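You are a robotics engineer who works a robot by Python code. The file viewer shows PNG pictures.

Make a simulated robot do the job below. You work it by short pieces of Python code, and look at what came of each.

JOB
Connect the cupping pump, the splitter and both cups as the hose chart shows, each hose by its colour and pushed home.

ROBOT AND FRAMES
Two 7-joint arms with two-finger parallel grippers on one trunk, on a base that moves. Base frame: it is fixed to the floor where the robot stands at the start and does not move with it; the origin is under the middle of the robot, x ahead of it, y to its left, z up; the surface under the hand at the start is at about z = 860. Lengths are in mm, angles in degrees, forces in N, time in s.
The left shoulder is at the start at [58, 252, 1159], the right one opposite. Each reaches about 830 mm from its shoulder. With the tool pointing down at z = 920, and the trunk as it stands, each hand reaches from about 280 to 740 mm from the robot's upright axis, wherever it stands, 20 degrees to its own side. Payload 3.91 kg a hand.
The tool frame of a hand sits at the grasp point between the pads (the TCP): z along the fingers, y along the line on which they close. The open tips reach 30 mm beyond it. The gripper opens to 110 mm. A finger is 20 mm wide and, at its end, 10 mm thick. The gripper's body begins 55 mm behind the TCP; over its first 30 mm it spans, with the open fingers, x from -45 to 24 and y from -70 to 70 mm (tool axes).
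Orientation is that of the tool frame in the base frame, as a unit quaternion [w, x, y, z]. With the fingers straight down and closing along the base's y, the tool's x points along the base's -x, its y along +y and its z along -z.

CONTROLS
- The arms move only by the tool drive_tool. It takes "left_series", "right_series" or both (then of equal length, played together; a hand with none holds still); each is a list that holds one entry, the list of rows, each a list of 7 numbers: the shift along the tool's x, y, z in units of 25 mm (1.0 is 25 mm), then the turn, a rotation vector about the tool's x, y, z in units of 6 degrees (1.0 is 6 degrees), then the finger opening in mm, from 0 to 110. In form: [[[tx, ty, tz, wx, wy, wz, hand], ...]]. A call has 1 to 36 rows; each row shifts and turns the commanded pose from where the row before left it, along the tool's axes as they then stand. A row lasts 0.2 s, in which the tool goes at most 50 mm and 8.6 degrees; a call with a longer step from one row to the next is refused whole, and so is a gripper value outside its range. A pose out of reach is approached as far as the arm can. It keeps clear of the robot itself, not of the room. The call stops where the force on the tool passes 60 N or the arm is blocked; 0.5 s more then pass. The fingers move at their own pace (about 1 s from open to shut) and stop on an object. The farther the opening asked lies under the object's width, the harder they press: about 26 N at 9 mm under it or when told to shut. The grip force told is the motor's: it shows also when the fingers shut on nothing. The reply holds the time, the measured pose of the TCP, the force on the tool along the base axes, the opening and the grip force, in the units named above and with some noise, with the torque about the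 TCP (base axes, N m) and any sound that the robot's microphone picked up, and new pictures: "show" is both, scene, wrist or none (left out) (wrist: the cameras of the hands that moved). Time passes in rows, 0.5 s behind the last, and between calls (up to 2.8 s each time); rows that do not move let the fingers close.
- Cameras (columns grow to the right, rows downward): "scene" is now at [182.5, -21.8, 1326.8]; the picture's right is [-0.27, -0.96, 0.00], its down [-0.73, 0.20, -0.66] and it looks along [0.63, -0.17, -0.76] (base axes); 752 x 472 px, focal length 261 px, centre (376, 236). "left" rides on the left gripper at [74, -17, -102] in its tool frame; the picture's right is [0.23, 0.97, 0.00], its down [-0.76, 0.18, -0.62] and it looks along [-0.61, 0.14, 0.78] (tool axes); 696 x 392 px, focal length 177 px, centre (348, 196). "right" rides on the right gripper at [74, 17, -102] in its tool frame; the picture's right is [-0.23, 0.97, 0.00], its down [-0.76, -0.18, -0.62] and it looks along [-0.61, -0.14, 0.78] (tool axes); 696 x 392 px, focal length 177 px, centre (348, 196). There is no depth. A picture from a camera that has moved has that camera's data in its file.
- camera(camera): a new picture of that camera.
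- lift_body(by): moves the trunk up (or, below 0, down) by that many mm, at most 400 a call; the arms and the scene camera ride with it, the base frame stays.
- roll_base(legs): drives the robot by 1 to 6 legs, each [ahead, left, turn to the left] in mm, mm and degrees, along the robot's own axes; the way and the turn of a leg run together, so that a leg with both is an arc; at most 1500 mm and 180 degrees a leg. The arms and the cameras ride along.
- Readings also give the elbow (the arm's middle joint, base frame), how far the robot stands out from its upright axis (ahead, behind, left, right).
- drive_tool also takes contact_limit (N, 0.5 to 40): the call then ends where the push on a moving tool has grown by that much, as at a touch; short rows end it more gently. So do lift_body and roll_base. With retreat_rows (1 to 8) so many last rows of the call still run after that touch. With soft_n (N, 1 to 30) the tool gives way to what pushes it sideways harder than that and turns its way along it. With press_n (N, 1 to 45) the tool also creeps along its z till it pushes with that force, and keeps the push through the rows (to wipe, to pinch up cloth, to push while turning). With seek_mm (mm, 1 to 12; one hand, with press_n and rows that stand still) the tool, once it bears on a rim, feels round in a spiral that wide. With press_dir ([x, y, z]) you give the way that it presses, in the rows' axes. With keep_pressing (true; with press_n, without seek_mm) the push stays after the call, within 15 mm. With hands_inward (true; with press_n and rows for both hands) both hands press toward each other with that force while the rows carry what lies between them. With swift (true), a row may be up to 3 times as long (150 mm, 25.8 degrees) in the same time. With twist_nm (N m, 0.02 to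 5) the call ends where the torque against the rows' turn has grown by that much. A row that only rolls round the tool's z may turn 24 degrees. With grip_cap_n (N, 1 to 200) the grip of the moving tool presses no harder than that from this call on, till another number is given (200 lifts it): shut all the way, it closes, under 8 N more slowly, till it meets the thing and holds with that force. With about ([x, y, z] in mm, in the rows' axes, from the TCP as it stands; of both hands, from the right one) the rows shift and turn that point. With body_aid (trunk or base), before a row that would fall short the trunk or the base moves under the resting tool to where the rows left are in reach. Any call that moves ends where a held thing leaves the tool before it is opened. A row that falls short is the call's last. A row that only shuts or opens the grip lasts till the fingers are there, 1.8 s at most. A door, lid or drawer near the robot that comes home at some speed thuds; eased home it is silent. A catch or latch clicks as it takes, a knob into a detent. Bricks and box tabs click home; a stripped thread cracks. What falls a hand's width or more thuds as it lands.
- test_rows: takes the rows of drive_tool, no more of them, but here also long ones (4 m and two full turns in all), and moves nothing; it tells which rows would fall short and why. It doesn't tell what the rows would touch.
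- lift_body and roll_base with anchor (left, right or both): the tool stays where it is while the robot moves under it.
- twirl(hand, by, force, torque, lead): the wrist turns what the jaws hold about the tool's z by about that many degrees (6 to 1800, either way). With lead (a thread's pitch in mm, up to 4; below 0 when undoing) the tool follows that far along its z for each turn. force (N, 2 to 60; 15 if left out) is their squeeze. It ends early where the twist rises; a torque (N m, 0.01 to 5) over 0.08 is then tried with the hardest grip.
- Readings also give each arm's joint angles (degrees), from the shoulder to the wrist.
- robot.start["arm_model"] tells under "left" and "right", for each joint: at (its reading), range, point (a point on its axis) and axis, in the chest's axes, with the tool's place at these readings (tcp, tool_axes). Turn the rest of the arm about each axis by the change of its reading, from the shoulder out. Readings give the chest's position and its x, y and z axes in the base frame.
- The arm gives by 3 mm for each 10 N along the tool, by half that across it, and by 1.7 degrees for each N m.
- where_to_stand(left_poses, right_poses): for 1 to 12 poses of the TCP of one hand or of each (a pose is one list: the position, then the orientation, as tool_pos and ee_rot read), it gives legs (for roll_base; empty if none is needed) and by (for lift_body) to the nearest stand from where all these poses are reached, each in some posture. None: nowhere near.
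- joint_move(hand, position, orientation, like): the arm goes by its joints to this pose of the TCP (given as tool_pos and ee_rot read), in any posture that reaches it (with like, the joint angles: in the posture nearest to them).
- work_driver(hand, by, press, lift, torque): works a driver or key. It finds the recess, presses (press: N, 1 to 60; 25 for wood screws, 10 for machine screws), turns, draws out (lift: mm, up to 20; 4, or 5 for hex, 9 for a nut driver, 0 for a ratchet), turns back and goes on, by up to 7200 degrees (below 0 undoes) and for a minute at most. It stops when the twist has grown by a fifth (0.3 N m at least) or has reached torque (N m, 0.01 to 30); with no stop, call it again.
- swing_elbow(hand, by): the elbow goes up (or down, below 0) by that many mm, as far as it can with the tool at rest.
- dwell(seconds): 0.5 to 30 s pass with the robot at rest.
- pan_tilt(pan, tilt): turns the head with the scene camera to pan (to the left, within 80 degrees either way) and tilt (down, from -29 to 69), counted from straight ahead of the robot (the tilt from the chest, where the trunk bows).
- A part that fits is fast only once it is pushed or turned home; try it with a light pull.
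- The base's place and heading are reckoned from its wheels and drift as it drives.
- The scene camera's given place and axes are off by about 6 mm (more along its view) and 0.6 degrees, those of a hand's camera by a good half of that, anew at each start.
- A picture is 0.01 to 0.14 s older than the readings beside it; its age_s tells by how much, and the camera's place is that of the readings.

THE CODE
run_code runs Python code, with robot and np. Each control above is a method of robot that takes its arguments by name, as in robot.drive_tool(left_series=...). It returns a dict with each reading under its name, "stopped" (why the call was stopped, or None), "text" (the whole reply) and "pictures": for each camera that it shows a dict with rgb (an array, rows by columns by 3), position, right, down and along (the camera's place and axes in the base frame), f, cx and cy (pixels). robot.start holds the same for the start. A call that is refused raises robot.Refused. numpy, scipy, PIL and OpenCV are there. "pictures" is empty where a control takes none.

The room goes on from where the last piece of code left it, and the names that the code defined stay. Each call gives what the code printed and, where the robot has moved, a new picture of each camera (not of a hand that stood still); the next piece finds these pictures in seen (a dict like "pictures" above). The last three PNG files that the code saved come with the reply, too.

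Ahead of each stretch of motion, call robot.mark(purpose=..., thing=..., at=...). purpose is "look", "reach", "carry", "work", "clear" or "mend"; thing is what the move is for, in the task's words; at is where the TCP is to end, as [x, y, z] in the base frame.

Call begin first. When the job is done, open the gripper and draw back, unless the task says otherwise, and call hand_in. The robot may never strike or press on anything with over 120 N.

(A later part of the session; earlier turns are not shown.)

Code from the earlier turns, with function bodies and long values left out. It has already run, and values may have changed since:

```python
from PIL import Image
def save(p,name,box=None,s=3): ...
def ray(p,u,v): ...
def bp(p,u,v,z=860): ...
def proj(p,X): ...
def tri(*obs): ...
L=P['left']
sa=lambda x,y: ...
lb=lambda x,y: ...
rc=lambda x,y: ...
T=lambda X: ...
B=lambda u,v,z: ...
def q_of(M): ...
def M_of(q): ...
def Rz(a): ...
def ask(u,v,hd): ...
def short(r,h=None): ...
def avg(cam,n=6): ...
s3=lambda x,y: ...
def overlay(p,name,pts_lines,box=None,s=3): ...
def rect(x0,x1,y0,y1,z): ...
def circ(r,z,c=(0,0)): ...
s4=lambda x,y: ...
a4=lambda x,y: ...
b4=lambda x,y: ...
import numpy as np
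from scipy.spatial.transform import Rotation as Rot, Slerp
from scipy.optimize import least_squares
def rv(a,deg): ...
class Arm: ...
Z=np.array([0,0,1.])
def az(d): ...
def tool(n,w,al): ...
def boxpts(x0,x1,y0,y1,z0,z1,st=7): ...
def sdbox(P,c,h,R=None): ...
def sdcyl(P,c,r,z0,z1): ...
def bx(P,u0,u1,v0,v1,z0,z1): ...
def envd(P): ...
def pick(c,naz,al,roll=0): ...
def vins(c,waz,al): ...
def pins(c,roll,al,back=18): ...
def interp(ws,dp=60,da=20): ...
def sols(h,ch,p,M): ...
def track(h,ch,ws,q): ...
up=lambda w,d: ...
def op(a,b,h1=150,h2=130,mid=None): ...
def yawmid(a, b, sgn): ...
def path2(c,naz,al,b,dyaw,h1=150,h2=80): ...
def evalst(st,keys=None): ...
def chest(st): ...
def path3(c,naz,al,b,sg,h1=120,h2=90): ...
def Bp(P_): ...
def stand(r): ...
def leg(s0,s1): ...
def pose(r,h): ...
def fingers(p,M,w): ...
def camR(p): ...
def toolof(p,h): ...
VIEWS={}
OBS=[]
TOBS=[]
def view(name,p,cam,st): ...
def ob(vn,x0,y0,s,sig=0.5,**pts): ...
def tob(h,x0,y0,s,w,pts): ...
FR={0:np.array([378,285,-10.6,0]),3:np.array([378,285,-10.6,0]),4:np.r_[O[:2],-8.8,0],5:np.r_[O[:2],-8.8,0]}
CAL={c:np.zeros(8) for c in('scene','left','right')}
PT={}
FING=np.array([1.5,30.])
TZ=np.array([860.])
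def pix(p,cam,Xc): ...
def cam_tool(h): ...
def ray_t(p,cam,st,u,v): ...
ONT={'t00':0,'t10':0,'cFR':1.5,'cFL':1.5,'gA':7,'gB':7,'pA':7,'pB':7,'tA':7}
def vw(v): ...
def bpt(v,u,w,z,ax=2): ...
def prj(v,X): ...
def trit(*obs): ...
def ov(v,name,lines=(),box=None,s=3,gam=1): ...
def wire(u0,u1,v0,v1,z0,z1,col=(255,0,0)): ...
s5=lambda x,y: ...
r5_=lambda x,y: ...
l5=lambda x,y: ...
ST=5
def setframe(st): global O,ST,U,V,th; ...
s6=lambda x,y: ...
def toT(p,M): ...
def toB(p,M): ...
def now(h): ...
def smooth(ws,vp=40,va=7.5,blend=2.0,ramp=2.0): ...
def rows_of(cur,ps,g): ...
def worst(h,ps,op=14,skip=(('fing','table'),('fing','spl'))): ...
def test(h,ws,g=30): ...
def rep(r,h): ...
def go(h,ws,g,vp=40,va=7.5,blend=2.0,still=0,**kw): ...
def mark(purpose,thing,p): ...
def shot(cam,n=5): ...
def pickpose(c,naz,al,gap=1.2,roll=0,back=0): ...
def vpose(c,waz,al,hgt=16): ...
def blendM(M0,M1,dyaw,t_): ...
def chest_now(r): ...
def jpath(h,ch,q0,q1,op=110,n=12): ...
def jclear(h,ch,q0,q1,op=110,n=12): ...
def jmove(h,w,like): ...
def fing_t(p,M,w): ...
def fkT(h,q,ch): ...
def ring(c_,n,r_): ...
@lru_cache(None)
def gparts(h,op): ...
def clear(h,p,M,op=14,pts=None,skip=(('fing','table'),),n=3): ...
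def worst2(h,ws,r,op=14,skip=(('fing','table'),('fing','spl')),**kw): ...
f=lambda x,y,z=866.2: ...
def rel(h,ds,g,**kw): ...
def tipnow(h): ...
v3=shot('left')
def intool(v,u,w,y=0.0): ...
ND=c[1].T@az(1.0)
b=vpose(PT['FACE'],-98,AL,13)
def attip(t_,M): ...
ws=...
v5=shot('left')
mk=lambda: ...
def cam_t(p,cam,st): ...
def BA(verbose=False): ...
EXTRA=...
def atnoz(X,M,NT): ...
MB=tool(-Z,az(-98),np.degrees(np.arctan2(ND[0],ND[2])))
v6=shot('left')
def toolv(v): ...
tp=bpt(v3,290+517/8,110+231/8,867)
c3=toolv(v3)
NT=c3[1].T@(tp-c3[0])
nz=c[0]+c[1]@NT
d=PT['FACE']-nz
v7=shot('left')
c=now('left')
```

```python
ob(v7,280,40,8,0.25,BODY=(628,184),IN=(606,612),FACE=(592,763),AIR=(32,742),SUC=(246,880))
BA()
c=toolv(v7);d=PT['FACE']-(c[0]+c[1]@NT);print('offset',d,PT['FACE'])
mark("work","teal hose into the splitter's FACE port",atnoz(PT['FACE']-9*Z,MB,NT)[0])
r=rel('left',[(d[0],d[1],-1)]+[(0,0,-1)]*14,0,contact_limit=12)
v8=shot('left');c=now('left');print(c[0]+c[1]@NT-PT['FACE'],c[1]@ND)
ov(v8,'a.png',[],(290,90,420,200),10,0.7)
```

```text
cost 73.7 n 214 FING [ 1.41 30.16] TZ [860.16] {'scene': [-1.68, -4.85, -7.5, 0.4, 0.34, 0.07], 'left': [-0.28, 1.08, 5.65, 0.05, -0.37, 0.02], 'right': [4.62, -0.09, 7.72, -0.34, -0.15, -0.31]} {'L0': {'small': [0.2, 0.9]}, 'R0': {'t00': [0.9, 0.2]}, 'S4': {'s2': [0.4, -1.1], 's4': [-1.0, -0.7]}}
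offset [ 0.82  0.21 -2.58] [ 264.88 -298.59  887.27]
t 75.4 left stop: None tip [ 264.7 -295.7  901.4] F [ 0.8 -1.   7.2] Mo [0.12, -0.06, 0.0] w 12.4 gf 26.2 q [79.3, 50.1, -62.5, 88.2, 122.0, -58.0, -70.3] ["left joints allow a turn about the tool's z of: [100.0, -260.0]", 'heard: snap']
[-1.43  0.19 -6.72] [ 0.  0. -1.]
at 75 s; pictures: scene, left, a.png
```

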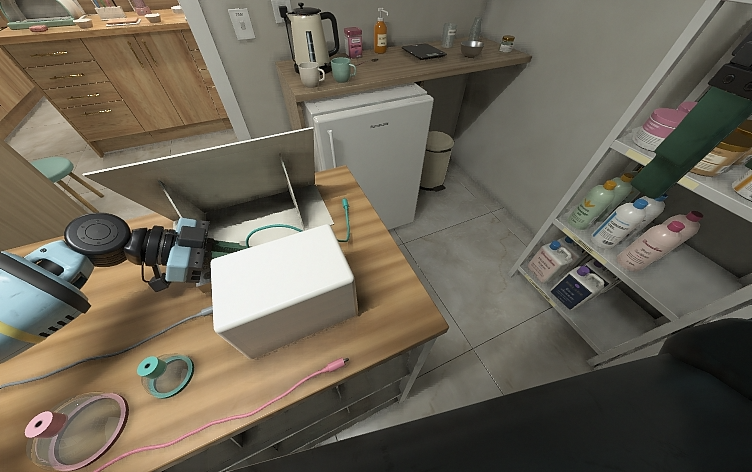

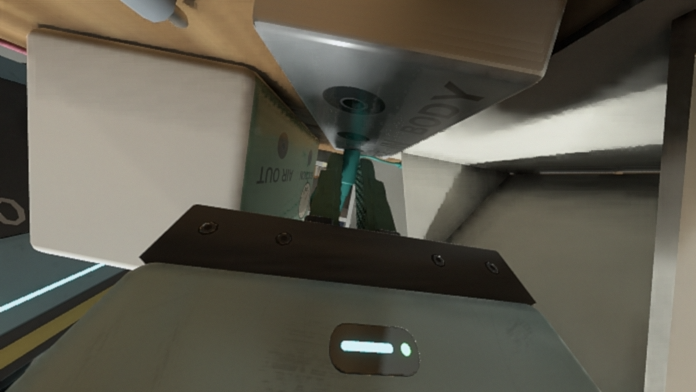

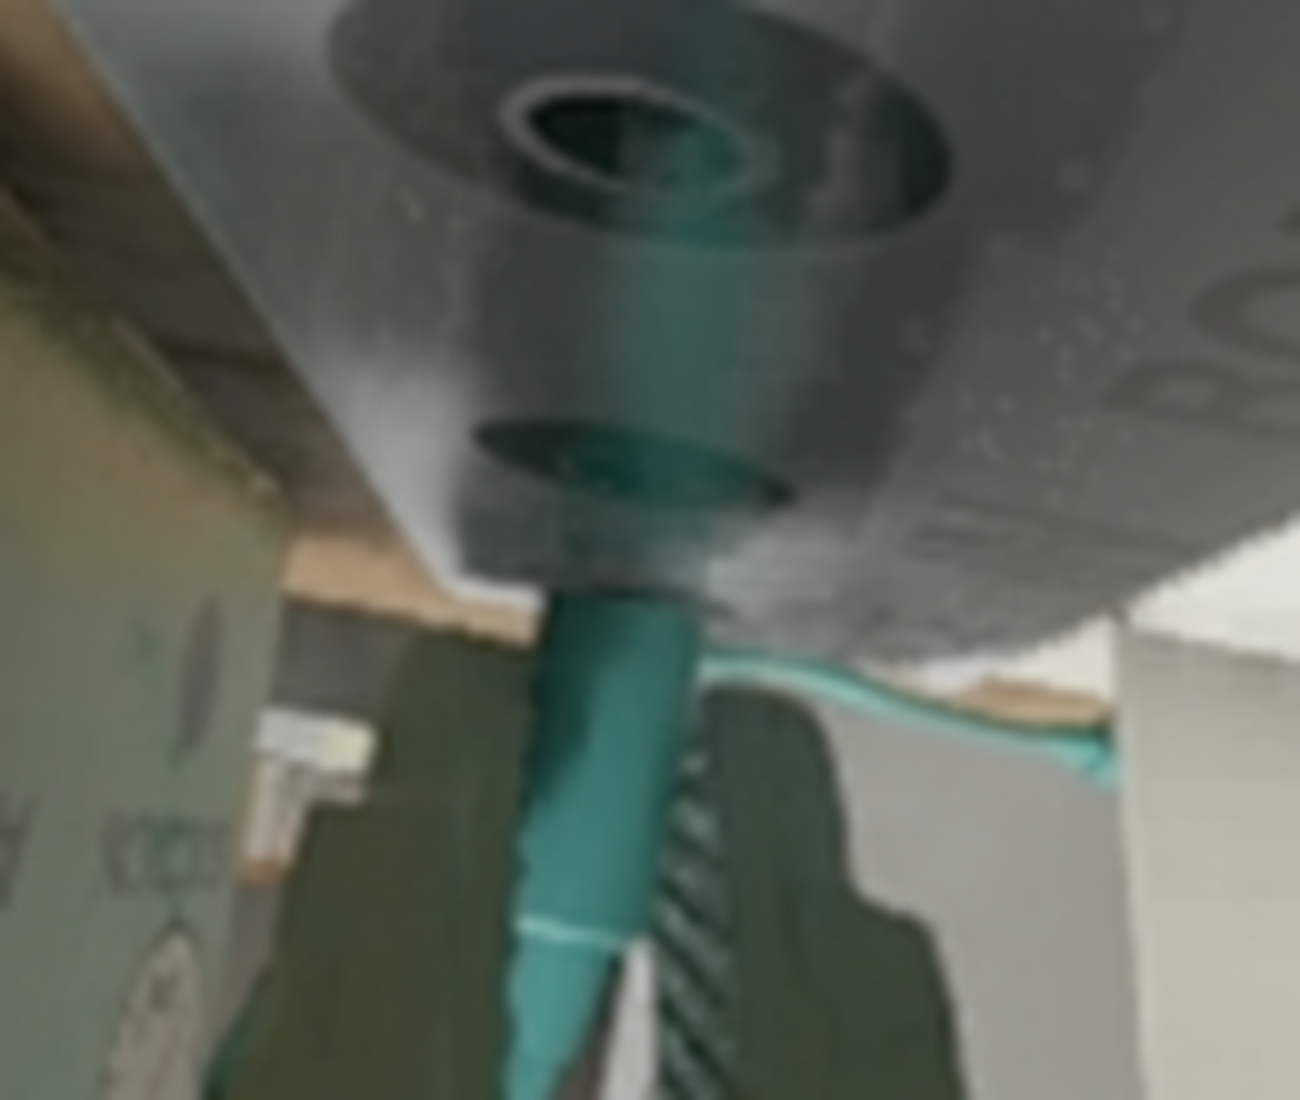

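```python
r=rel('left',[(0,0,-1)]*2+[(0,0,0)]*2,0,contact_limit=10)
v9=shot('left')
r=rel('left',[(0,0,2)]*2+[(0,0,1)]*2+[(0,0,0)]*3,0)
v10=shot('left')
Image.fromarray(np.hstack([ov(v,None,[],(320,90,400,200),7,0.7) for v in(v8,v9,v10)])).save('a.png')
```

```text
t 76.4 left stop: None tip [ 265.3 -295.9  900.3] F [ 0.5 -1.3 10.8] Mo [0.17, -0.09, 0.0] w 12.4 gf 25.9 q [79.0, 50.0, -62.4, 88.0, 122.1, -58.0, -70.7] ["left joints allow a turn about the tool's z of: [100.0, -270.0]"]
t 77.9 left stop: None tip [ 265.3 -295.8  900.4] F [ 1.5 -0.  -4.3] Mo [-0.04, -0.01, 0.02] w 12.4 gf 25.5 q [79.5, 50.1, -62.7, 88.5, 121.3, -58.1, -69.6] ["left joints allow a turn about the tool's z of: [110.0, -260.0]"]
at 78 s; pictures: scene, a.png
```

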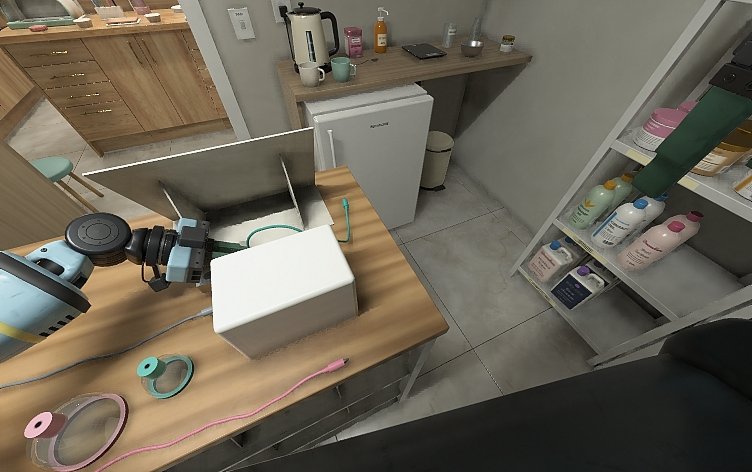

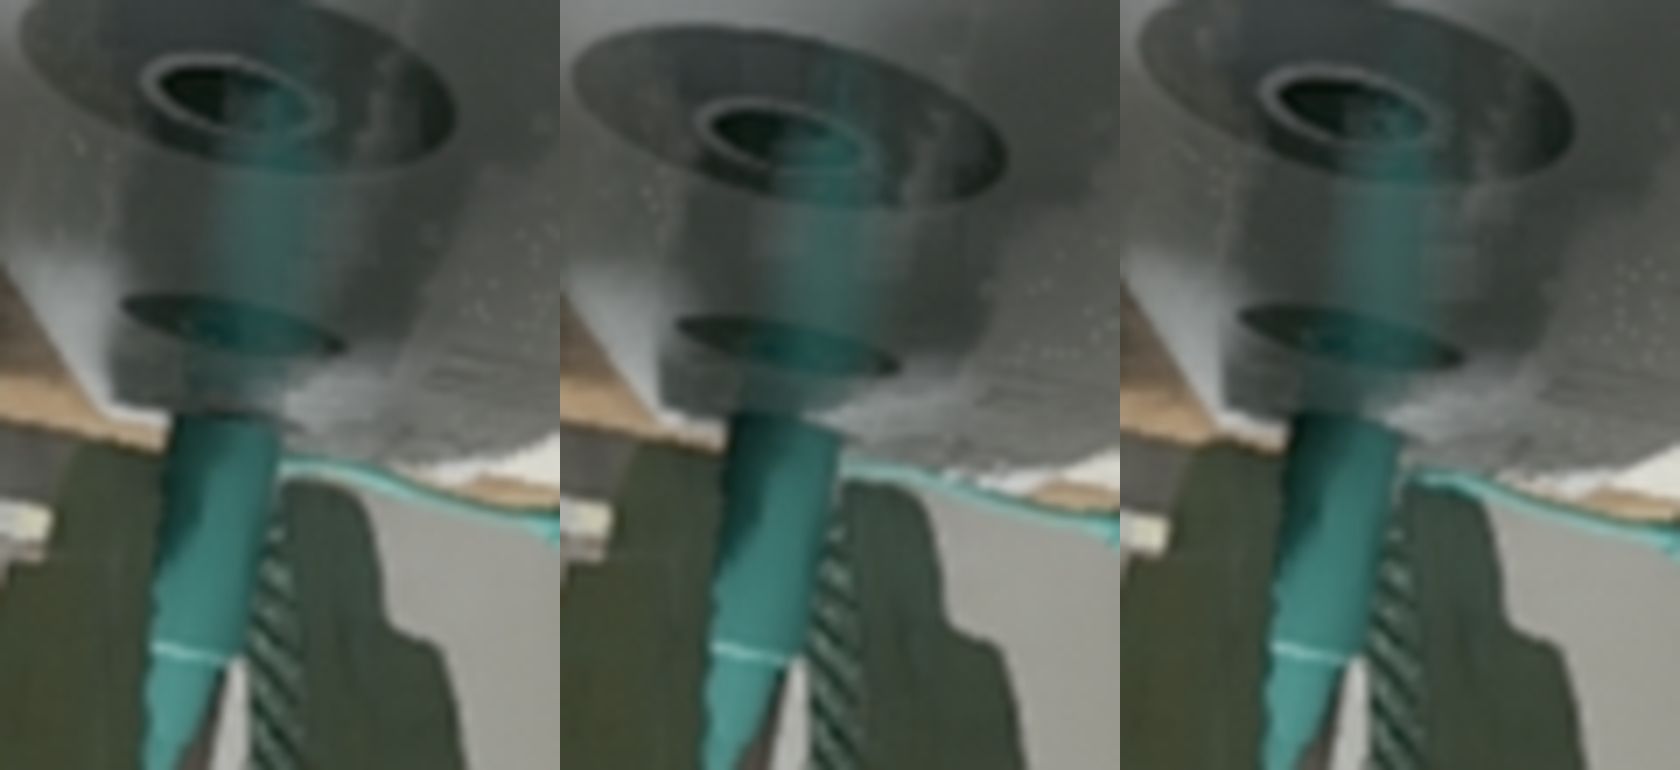

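```python
SKIP=(('fing','table'),('fing','spl'))
l6=lambda x,y:('L6',50+x/4,y/4)
print('gA',PT['gA'],bpt(*l6(905,412),867),bpt(*l6(980,412),867),bpt(*s5(625,688),867),bpt(*s5(552,700),867))
for al in(45,50,55):
    for w in(-70,-80,-90): print(al,w,clear('left',*vpose(PT['IN'],w,al,13),skip=SKIP,n=2),clear('left',*vpose(PT['IN'],w,al,50),skip=SKIP,n=2))
    print(al,'pick',clear('left',*pickpose(PT['gA'],91,al),op=30))
AL=56
a=pickpose(PT['gA'],91,AL,gap=0.8);cur=now('left')
def rollM(M0,M1,sg,t_):
    w=Rot.from_matrix(M1@Rz(-sg*180)@M0.T).as_rotvec();return Rot.from_rotvec(w*t_).as_matrix()@M0@Rz(sg*180*t_)
t0=cur[0]+30*cur[1][:,2]
ws=[attip(t0+(-3,-25,18),cur[1]),attip((275,-385,975),cur[1]),attip((295,-415,1000),rollM(cur[1],a[1],-1,.25)),attip((312,-420,1005),rollM(cur[1],a[1],-1,.5)),attip((325,-410,985),rollM(cur[1],a[1],-1,.75)),up(a,80),up(a,45)]
print(worst2('left',ws+[a],r,30));print(test('left',ws+[a]))
b=vpose(PT['IN'],-85,AL,13)
ws2=[up(a,70),attip((322,-400,975),rollM(a[1],b[1],1,.25)),attip((305,-395,995),rollM(a[1],b[1],1,.5)),attip((285,-375,990),rollM(a[1],b[1],1,.75)),up(b,65),up(b,30)]
print(test('left',ws+[a]+ws2+[b]),worst('left',smooth([a]+ws2+[b])))
```

```text
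gA [ 330.79 -395.26  867.14] [ 330.33 -374.99  867.  ] [ 331.06 -419.45  867.  ] [ 331.96 -374.81  867.  ] [ 332.06 -419.19  867.  ]
45 -70 [(9, 'back', 'pump'), (24, 'body', 'pump')] [(31, 'fing', 'pump'), (34, 'back', 'pump')]
45 -80 [(20, 'back', 'pump'), (33, 'fing', 'pump')] [(33, 'fing', 'pump'), (42, 'back', 'pump')]
45 -90 [(30, 'back', 'pump'), (35, 'fing', 'pump')] [(35, 'fing', 'pump'), (48, 'back', 'chart')]
45 pick [(17, 'fing', 'spl'), (19, 'back', 'small'), (21, 'body', 'small')]
50 -70 [(17, 'back', 'pump'), (30, 'body', 'pump')] [(31, 'fing', 'pump'), (36, 'back', 'pump')]
50 -80 [(28, 'back', 'pump'), (33, 'fing', 'pump')] [(33, 'fing', 'pump'), (45, 'back', 'pump')]
50 -90 [(35, 'fing', 'pump'), (38, 'back', 'pump')] [(35, 'fing', 'pump'), (49, 'body', 'gus')]
50 pick [(17, 'fing', 'spl'), (21, 'back', 'small'), (23, 'body', 'small')]
55 -70 [(24, 'back', 'pump'), (29, 'cam', 'table')] [(31, 'fing', 'pump'), (38, 'back', 'pump')]
55 -80 [(29, 'cam', 'table'), (33, 'fing', 'pump')] [(33, 'fing', 'pump'), (48, 'back', 'pump')]
55 -90 [(29, 'cam', 'table'), (36, 'fing', 'pump')] [(36, 'fing', 'pump'), (49, 'body', 'gus')]
55 pick [(17, 'fing', 'spl'), (23, 'back', 'small'), (23, 'body', 'small')]
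(32, [(21, 'back', 'pump', 0), (23, 'back', 'small', 31), (23, 'body', 'small', 31), (24, 'body', 'gus', 0), (27, 'cam', 'table', 0)], [94.0, 69.0, -85.0, 113.0, 100.0, -52.0, 138.0])
every row is in reach
every row is in reach [(25, 'back', 'small', 0), (26, 'body', 'small', 0), (26, 'cam', 'table', 29), (31, 'fing', 'pump', 21), (42, 'back', 'pump', 28)]
at 78 s; pictures: scene
```

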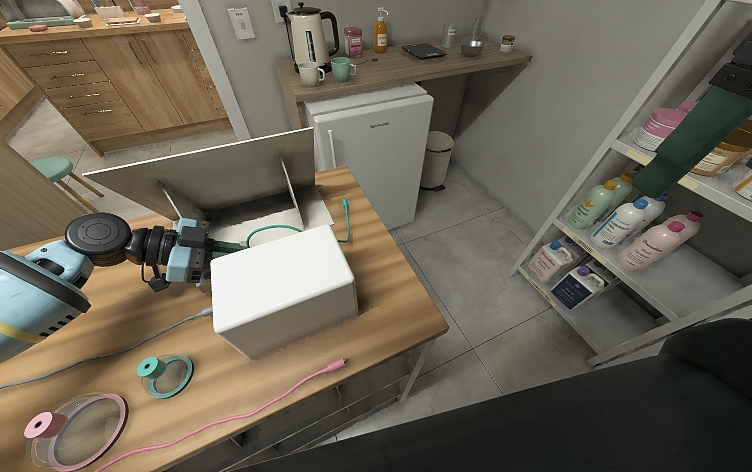

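```python
mark("clear","teal hose in the FACE port",ws[1][0])
r=rel('left',[(0,0,-1.6),(0,0,0)],[0,27])
if r['left_gripper_width']>24:
    mark("reach","grey hose's plug",a[0])
    r=go('left',ws,27,vp=26,va=8.2,blend=3,still=1)
    v11=shot('left');vs=shot('scene');print(tipnow('left'))
    ov(v11,'a.png',mk(),(230,40,470,260),6)
```

```text
t 78.6 left stop: None tip [ 265.2 -296.5  900.5] F [0.7 0.4 0.5] Mo [0.0, -0.02, 0.05] w 27.5 gf 0.0 q [79.2, 50.0, -62.4, 88.2, 121.8, -58.2, -70.1] ["left joints allow a turn about the tool's z of: [110.0, -260.0]"]
t 85.3 left stop: None tip [ 332.4 -394.7  910.1] F [ 0.3 -0.2 -0.1] Mo [0.01, -0.01, -0.03] w 27.5 gf 0.0 q [99.7, 70.6, -83.9, 115.7, 102.3, -57.3, 140.9] ["left joints allow a turn about the tool's z of: [310.0, -30.0]"]
[ 331.04 -396.43  911.71]
at 85 s; pictures: scene, left, a.png
```

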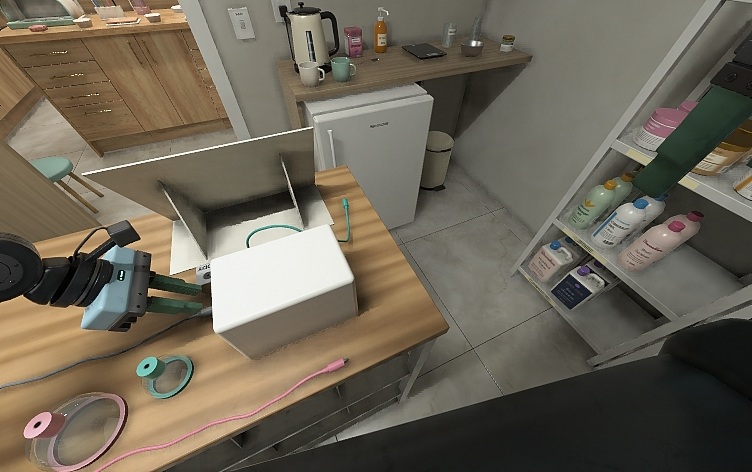

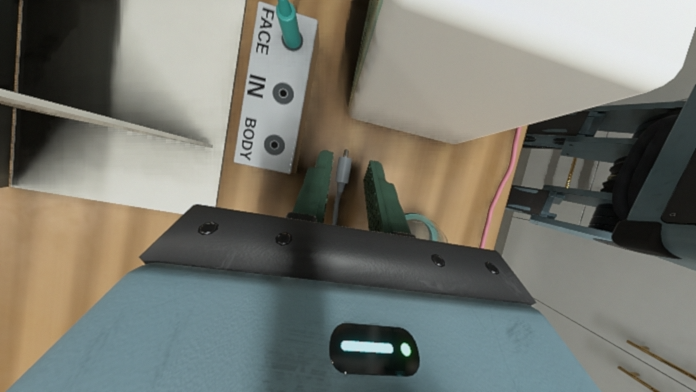

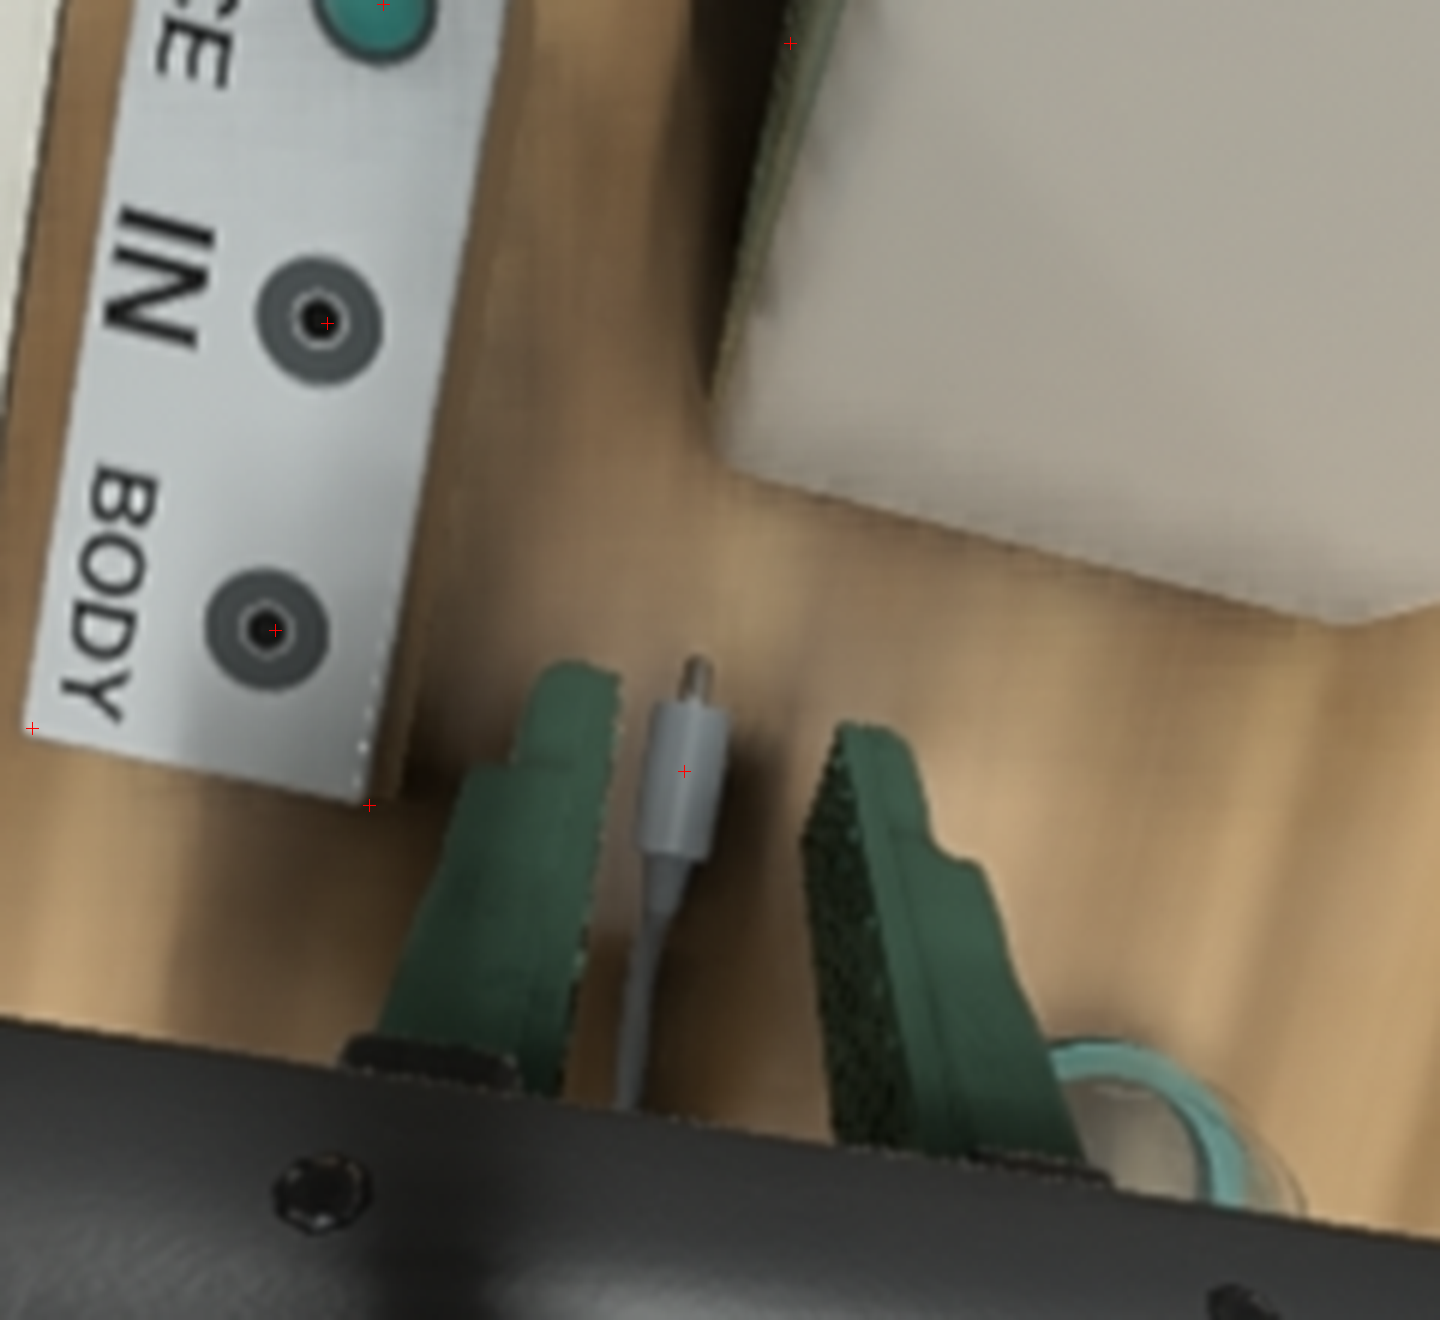

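```python
ob(v11,230,40,6,0.25,IN=(320,320),BODY=(267,630),s1=(360,802),s2=(20,734),gA=(683,783));BA()
def go(h,ws,g,vp=40,va=7.5,blend=2.0,still=0,cur=None,**kw):
    cur=cur or now(h);ps=smooth([cur]+list(ws),vp,va,blend)
    if callable(g): g=[g((i+1)/len(ps)) for i in range(len(ps))]
    rows=rows_of(cur,ps,g);rows+=[[0]*6+[rows[-1][6]]]*still
    for i in range(0,len(rows),36):
        r_=robot.drive_tool(**{h+'_series':[rows[i:i+36]]},**kw);rep(r_,h)
        if r_['stopped'] or 'short' in r_['text']: break
    return r_
f=lambda x,y:bpt(v11,230+x/6,40+y/6,867)
fr,bk,tp=f(692,706),f(673,857),f(700,653);naz=np.degrees(np.arctan2(*(tp-bk)[[1,0]]));print(fr,bk,tp,naz,PT['IN'],PT['BODY'])
a=pickpose((fr+bk)/2,naz,AL,gap=0.8)
r=go('left',[a],27,vp=11,blend=3,still=1,cur=toolv(v11))
v12=shot('left');print(tipnow('left'))
if abs(r['left_wrist_force'][2])<5:
    r=rel('left',[(0,0,0)],0)
v13=shot('left');print(tipnow('left'))
Image.fromarray(np.hstack([ov(v,None,[],(300,110,400,240),8) for v in(v12,v13)])).save('a.png')
```

```text
cost 77.9 n 224 FING [ 1.34 30.21] TZ [860.22] {'scene': [-1.88, -4.88, -7.37, 0.41, 0.35, 0.09], 'left': [-0.18, 0.93, 5.96, 0.02, -0.39, 0.03], 'right': [4.62, -0.15, 7.84, -0.34, -0.16, -0.3]} {'L0': {'small': [0.2, 0.9]}, 'R0': {'t00': [1.0, 0.2]}, 'S4': {'s2': [0.1, -1.2], 's4': [-0.9, -0.7]}}
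[ 330.7  -383.51  867.  ] [ 332.65 -410.18  867.  ] [ 330.26 -374.24  867.  ] 93.80171123057595 [ 264.74 -343.64  887.4 ] [ 264.67 -388.89  887.53]
t 87.3 left stop: None tip [ 331.6 -394.4  866.2] F [-0.3 -1.2 -0.9] Mo [-0.02, 0.0, -0.01] w 27.5 gf 0.1 q [94.2, 70.1, -85.7, 114.6, 98.3, -50.5, 141.7] ["left joints allow a turn about the tool's z of: [310.0, -30.0]"]
[ 331.09 -395.1   865.99]
t 87.9 left stop: None tip [ 331.7 -394.5  866.3] F [-0.2  0.1  0.1] Mo [-0.03, 0.02, -0.01] w 12.3 gf 26.1 q [94.2, 70.3, -85.7, 114.8, 97.9, -50.2, 142.5] ["left joints allow a turn about the tool's z of: [310.0, -30.0]"]
[ 331.24 -395.07  866.08]
at 88 s; pictures: scene, left, a.png
```

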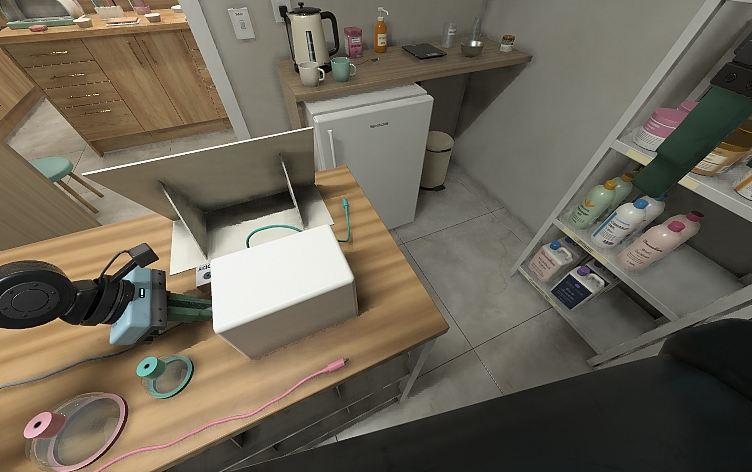

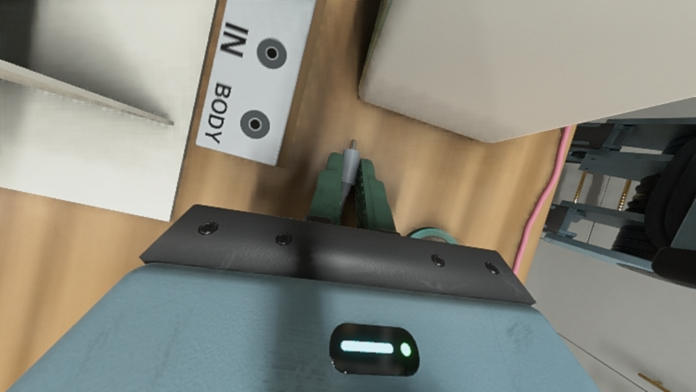

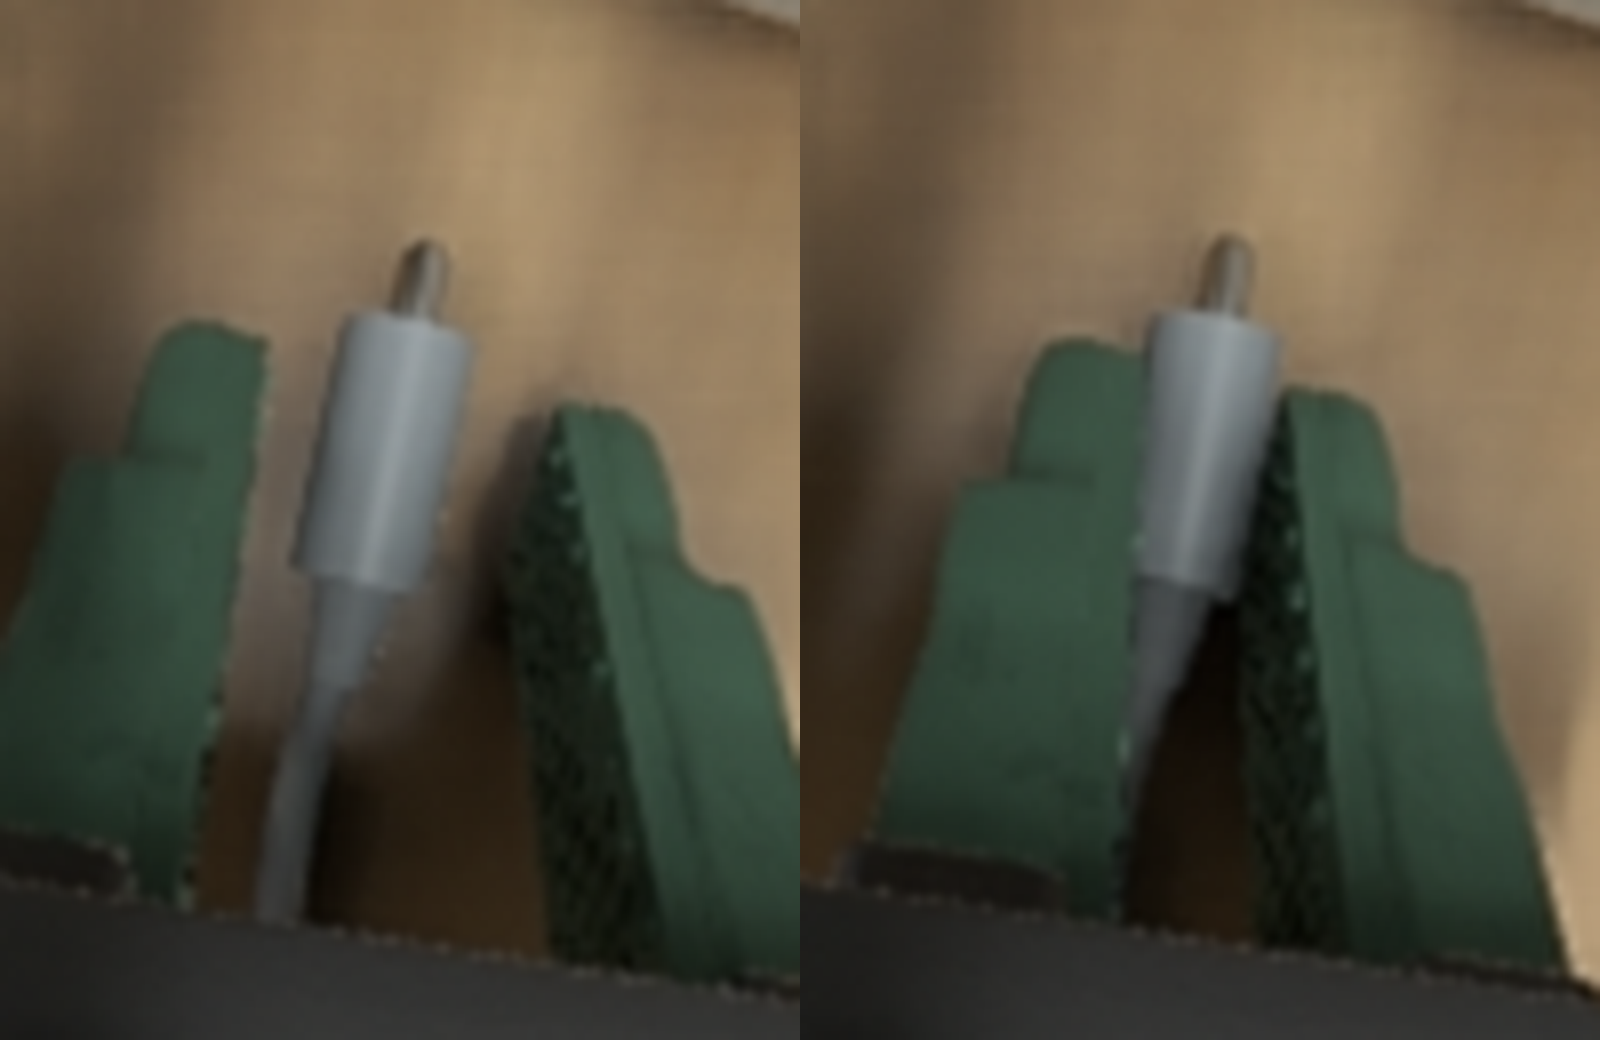

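```python
ob(v13,0,0,1,0.4,IN=(272,53.5),BODY=(255.3,124.7));BA()
c3=toolv(v13);tp=bpt(v13,300+(1237-800)/8,110+232/8,867);NT=c3[1].T@(tp-c3[0]);ND=c3[1].T@az(naz);print(NT,ND)
MB=tool(-Z,az(-85),np.degrees(np.arctan2(ND[0],ND[2])));b=atnoz(PT['IN']-9.5*Z,MB,NT)
ws2=[up(a,70),attip((322,-400,970),rollM(a[1],MB,1,.25)),attip((305,-395,988),rollM(a[1],MB,1,.5)),attip((285,-375,982),rollM(a[1],MB,1,.75)),up(b,58),up(b,29.5)]
print(worst2('left',ws2+[b],r))
mark("carry","grey hose to the splitter's IN port",b[0])
r=go('left',ws2,0,vp=22,va=7.5,blend=3,still=1,cur=c3)
v14=shot('left');vs=shot('scene')
def nozline(v,port):
    c=toolv(v);X=c[0]+c[1]@NT;return [([X,X-Z*(X[2]-port[2])],(255,255,0))]
ov(v14,'a.png',mk()+nozline(v14,PT['IN']),(260,20,440,200),7.5,0.7);ov(vs,'b.png',[],(0,130,400,472),3.5)
```

```text
cost 79.2 n 228 FING [ 1.26 30.15] TZ [860.23] {'scene': [-1.92, -4.91, -7.21, 0.41, 0.37, 0.11], 'left': [-0.11, 0.93, 6.22, 0.02, -0.42, 0.03], 'right': [4.63, -0.13, 7.97, -0.34, -0.16, -0.29]} {'L0': {'small': [0.3, 0.9]}, 'R0': {'t00': [1.0, 0.2]}, 'S4': {'s2': [0.1, -1.2], 's4': [-0.9, -0.7]}}
[19.29  0.01 41.64] [0.83 0.01 0.56]
(30, [(20, 'back', 'small', 0), (22, 'body', 'small', 0), (27, 'cam', 'table', 29), (30, 'fing', 'pump', 22), (40, 'back', 'pump', 28)], [78.0, 61.0, -65.0, 99.0, 117.0, -46.0, -58.0])
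t 89.2 left stop: stopped in row 5 (left hand): the held thing left the tool; the commanded pose is now the measured one tip [ 331.8 -396.2  928.4] F [-0.1 -0.1 -0.2] Mo [-0.02, 0.03, 0.03] w 0.1 gf 18.7 q [99.3, 71.8, -80.6, 117.3, 101.9, -58.3, 142.4] ["left joints allow a turn about the tool's z of: [310.0, -30.0]", 'stopped in row 5 (left hand): the held thing left the tool; the commanded pose is now the measured one']
at 89 s; pictures: scene, left, a.png, b.png
```

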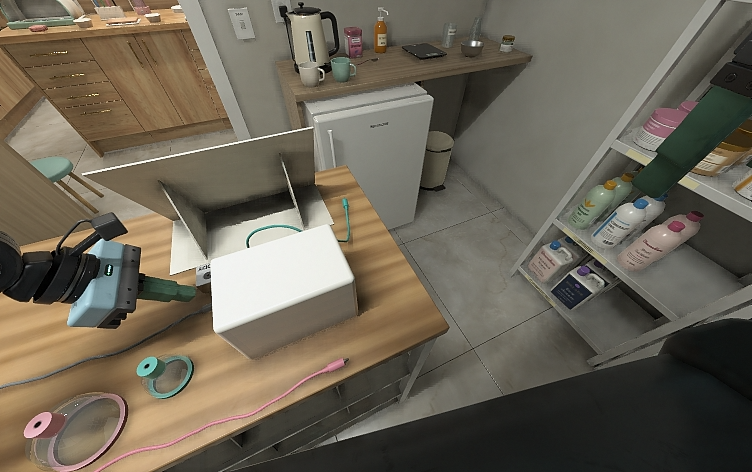

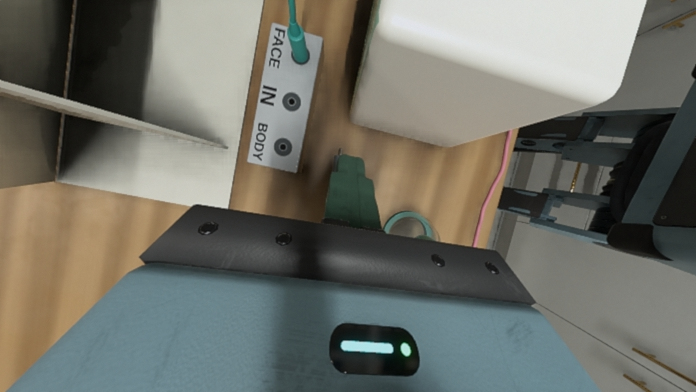

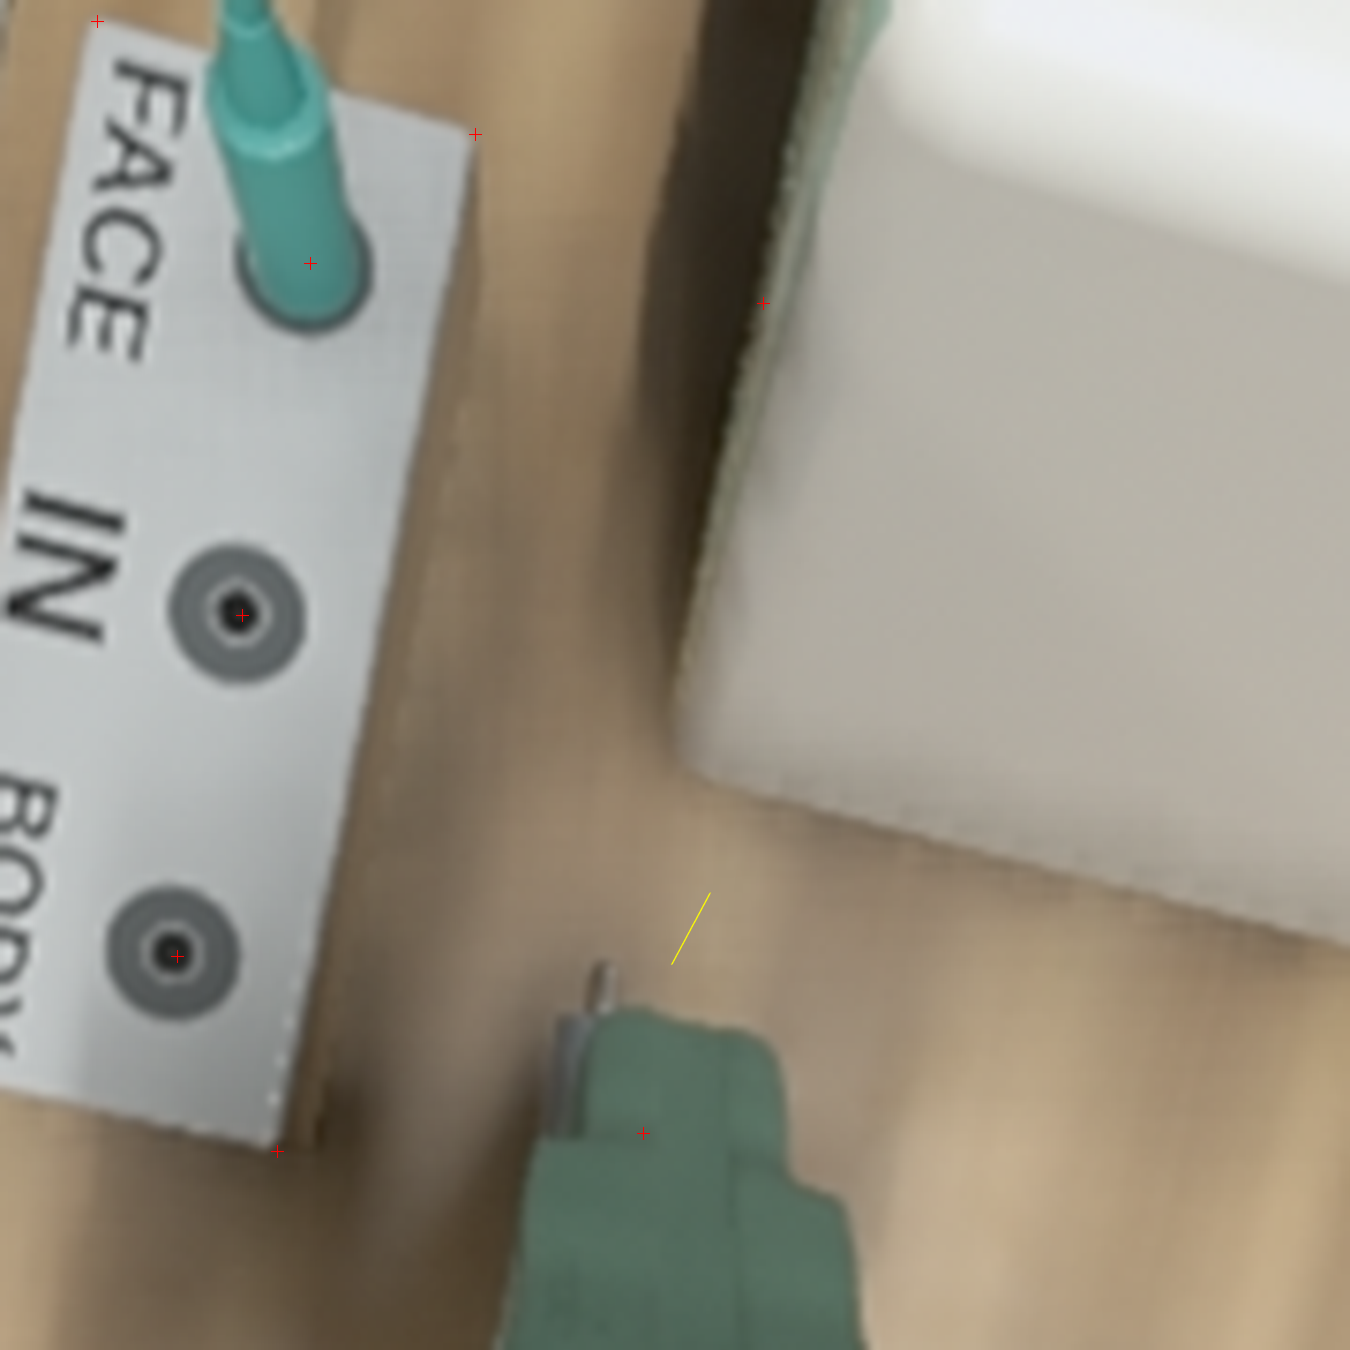

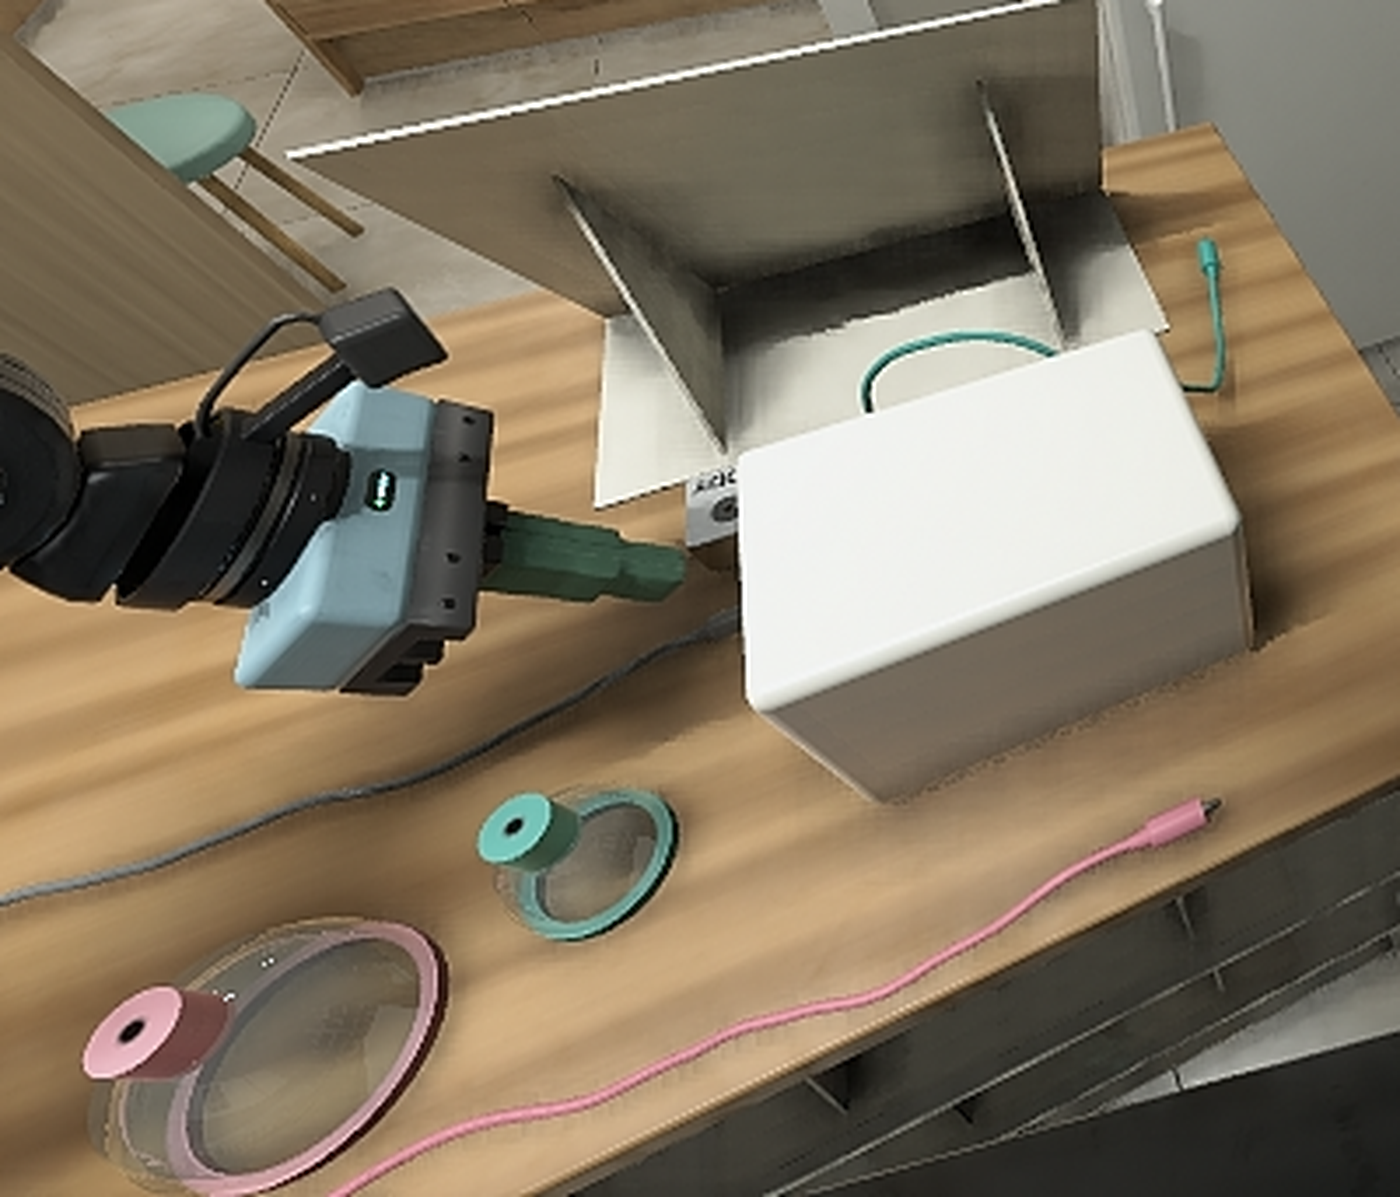

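```python
tp=bpt(v14,260+605/7.5,20+958/7.5,867);print(tp,bpt(vs,700/3.5,130+637/3.5,867),bpt(vs,738/3.5,130+620/3.5,867))
AL=62
a=pickpose(tp-22.7*az(93),93,AL,gap=0,back=-1.8)
mark("mend","grey hose's plug",a[0])
r=go('left',[up(a,32)],27,vp=12,blend=2,still=1)
v15=shot('left');ov(v15,'a.png',mk(),(230,40,430,240),7,0.8)
```

```text
[ 320.62 -372.06  867.  ] [ 327.78 -414.08  867.  ] [ 325.62 -395.19  867.  ]
t 90.5 left stop: None tip [ 322.1 -392.9  896.9] F [-0.2  0.4 -0.5] Mo [-0.02, -0.04, -0.03] w 27.0 gf 0.1 q [98.7, 67.0, -82.8, 114.5, 95.8, -61.3, 148.2] ["left joints allow a turn about the tool's z of: [320.0, -20.0]"]
at 91 s; pictures: scene, left, a.png
```

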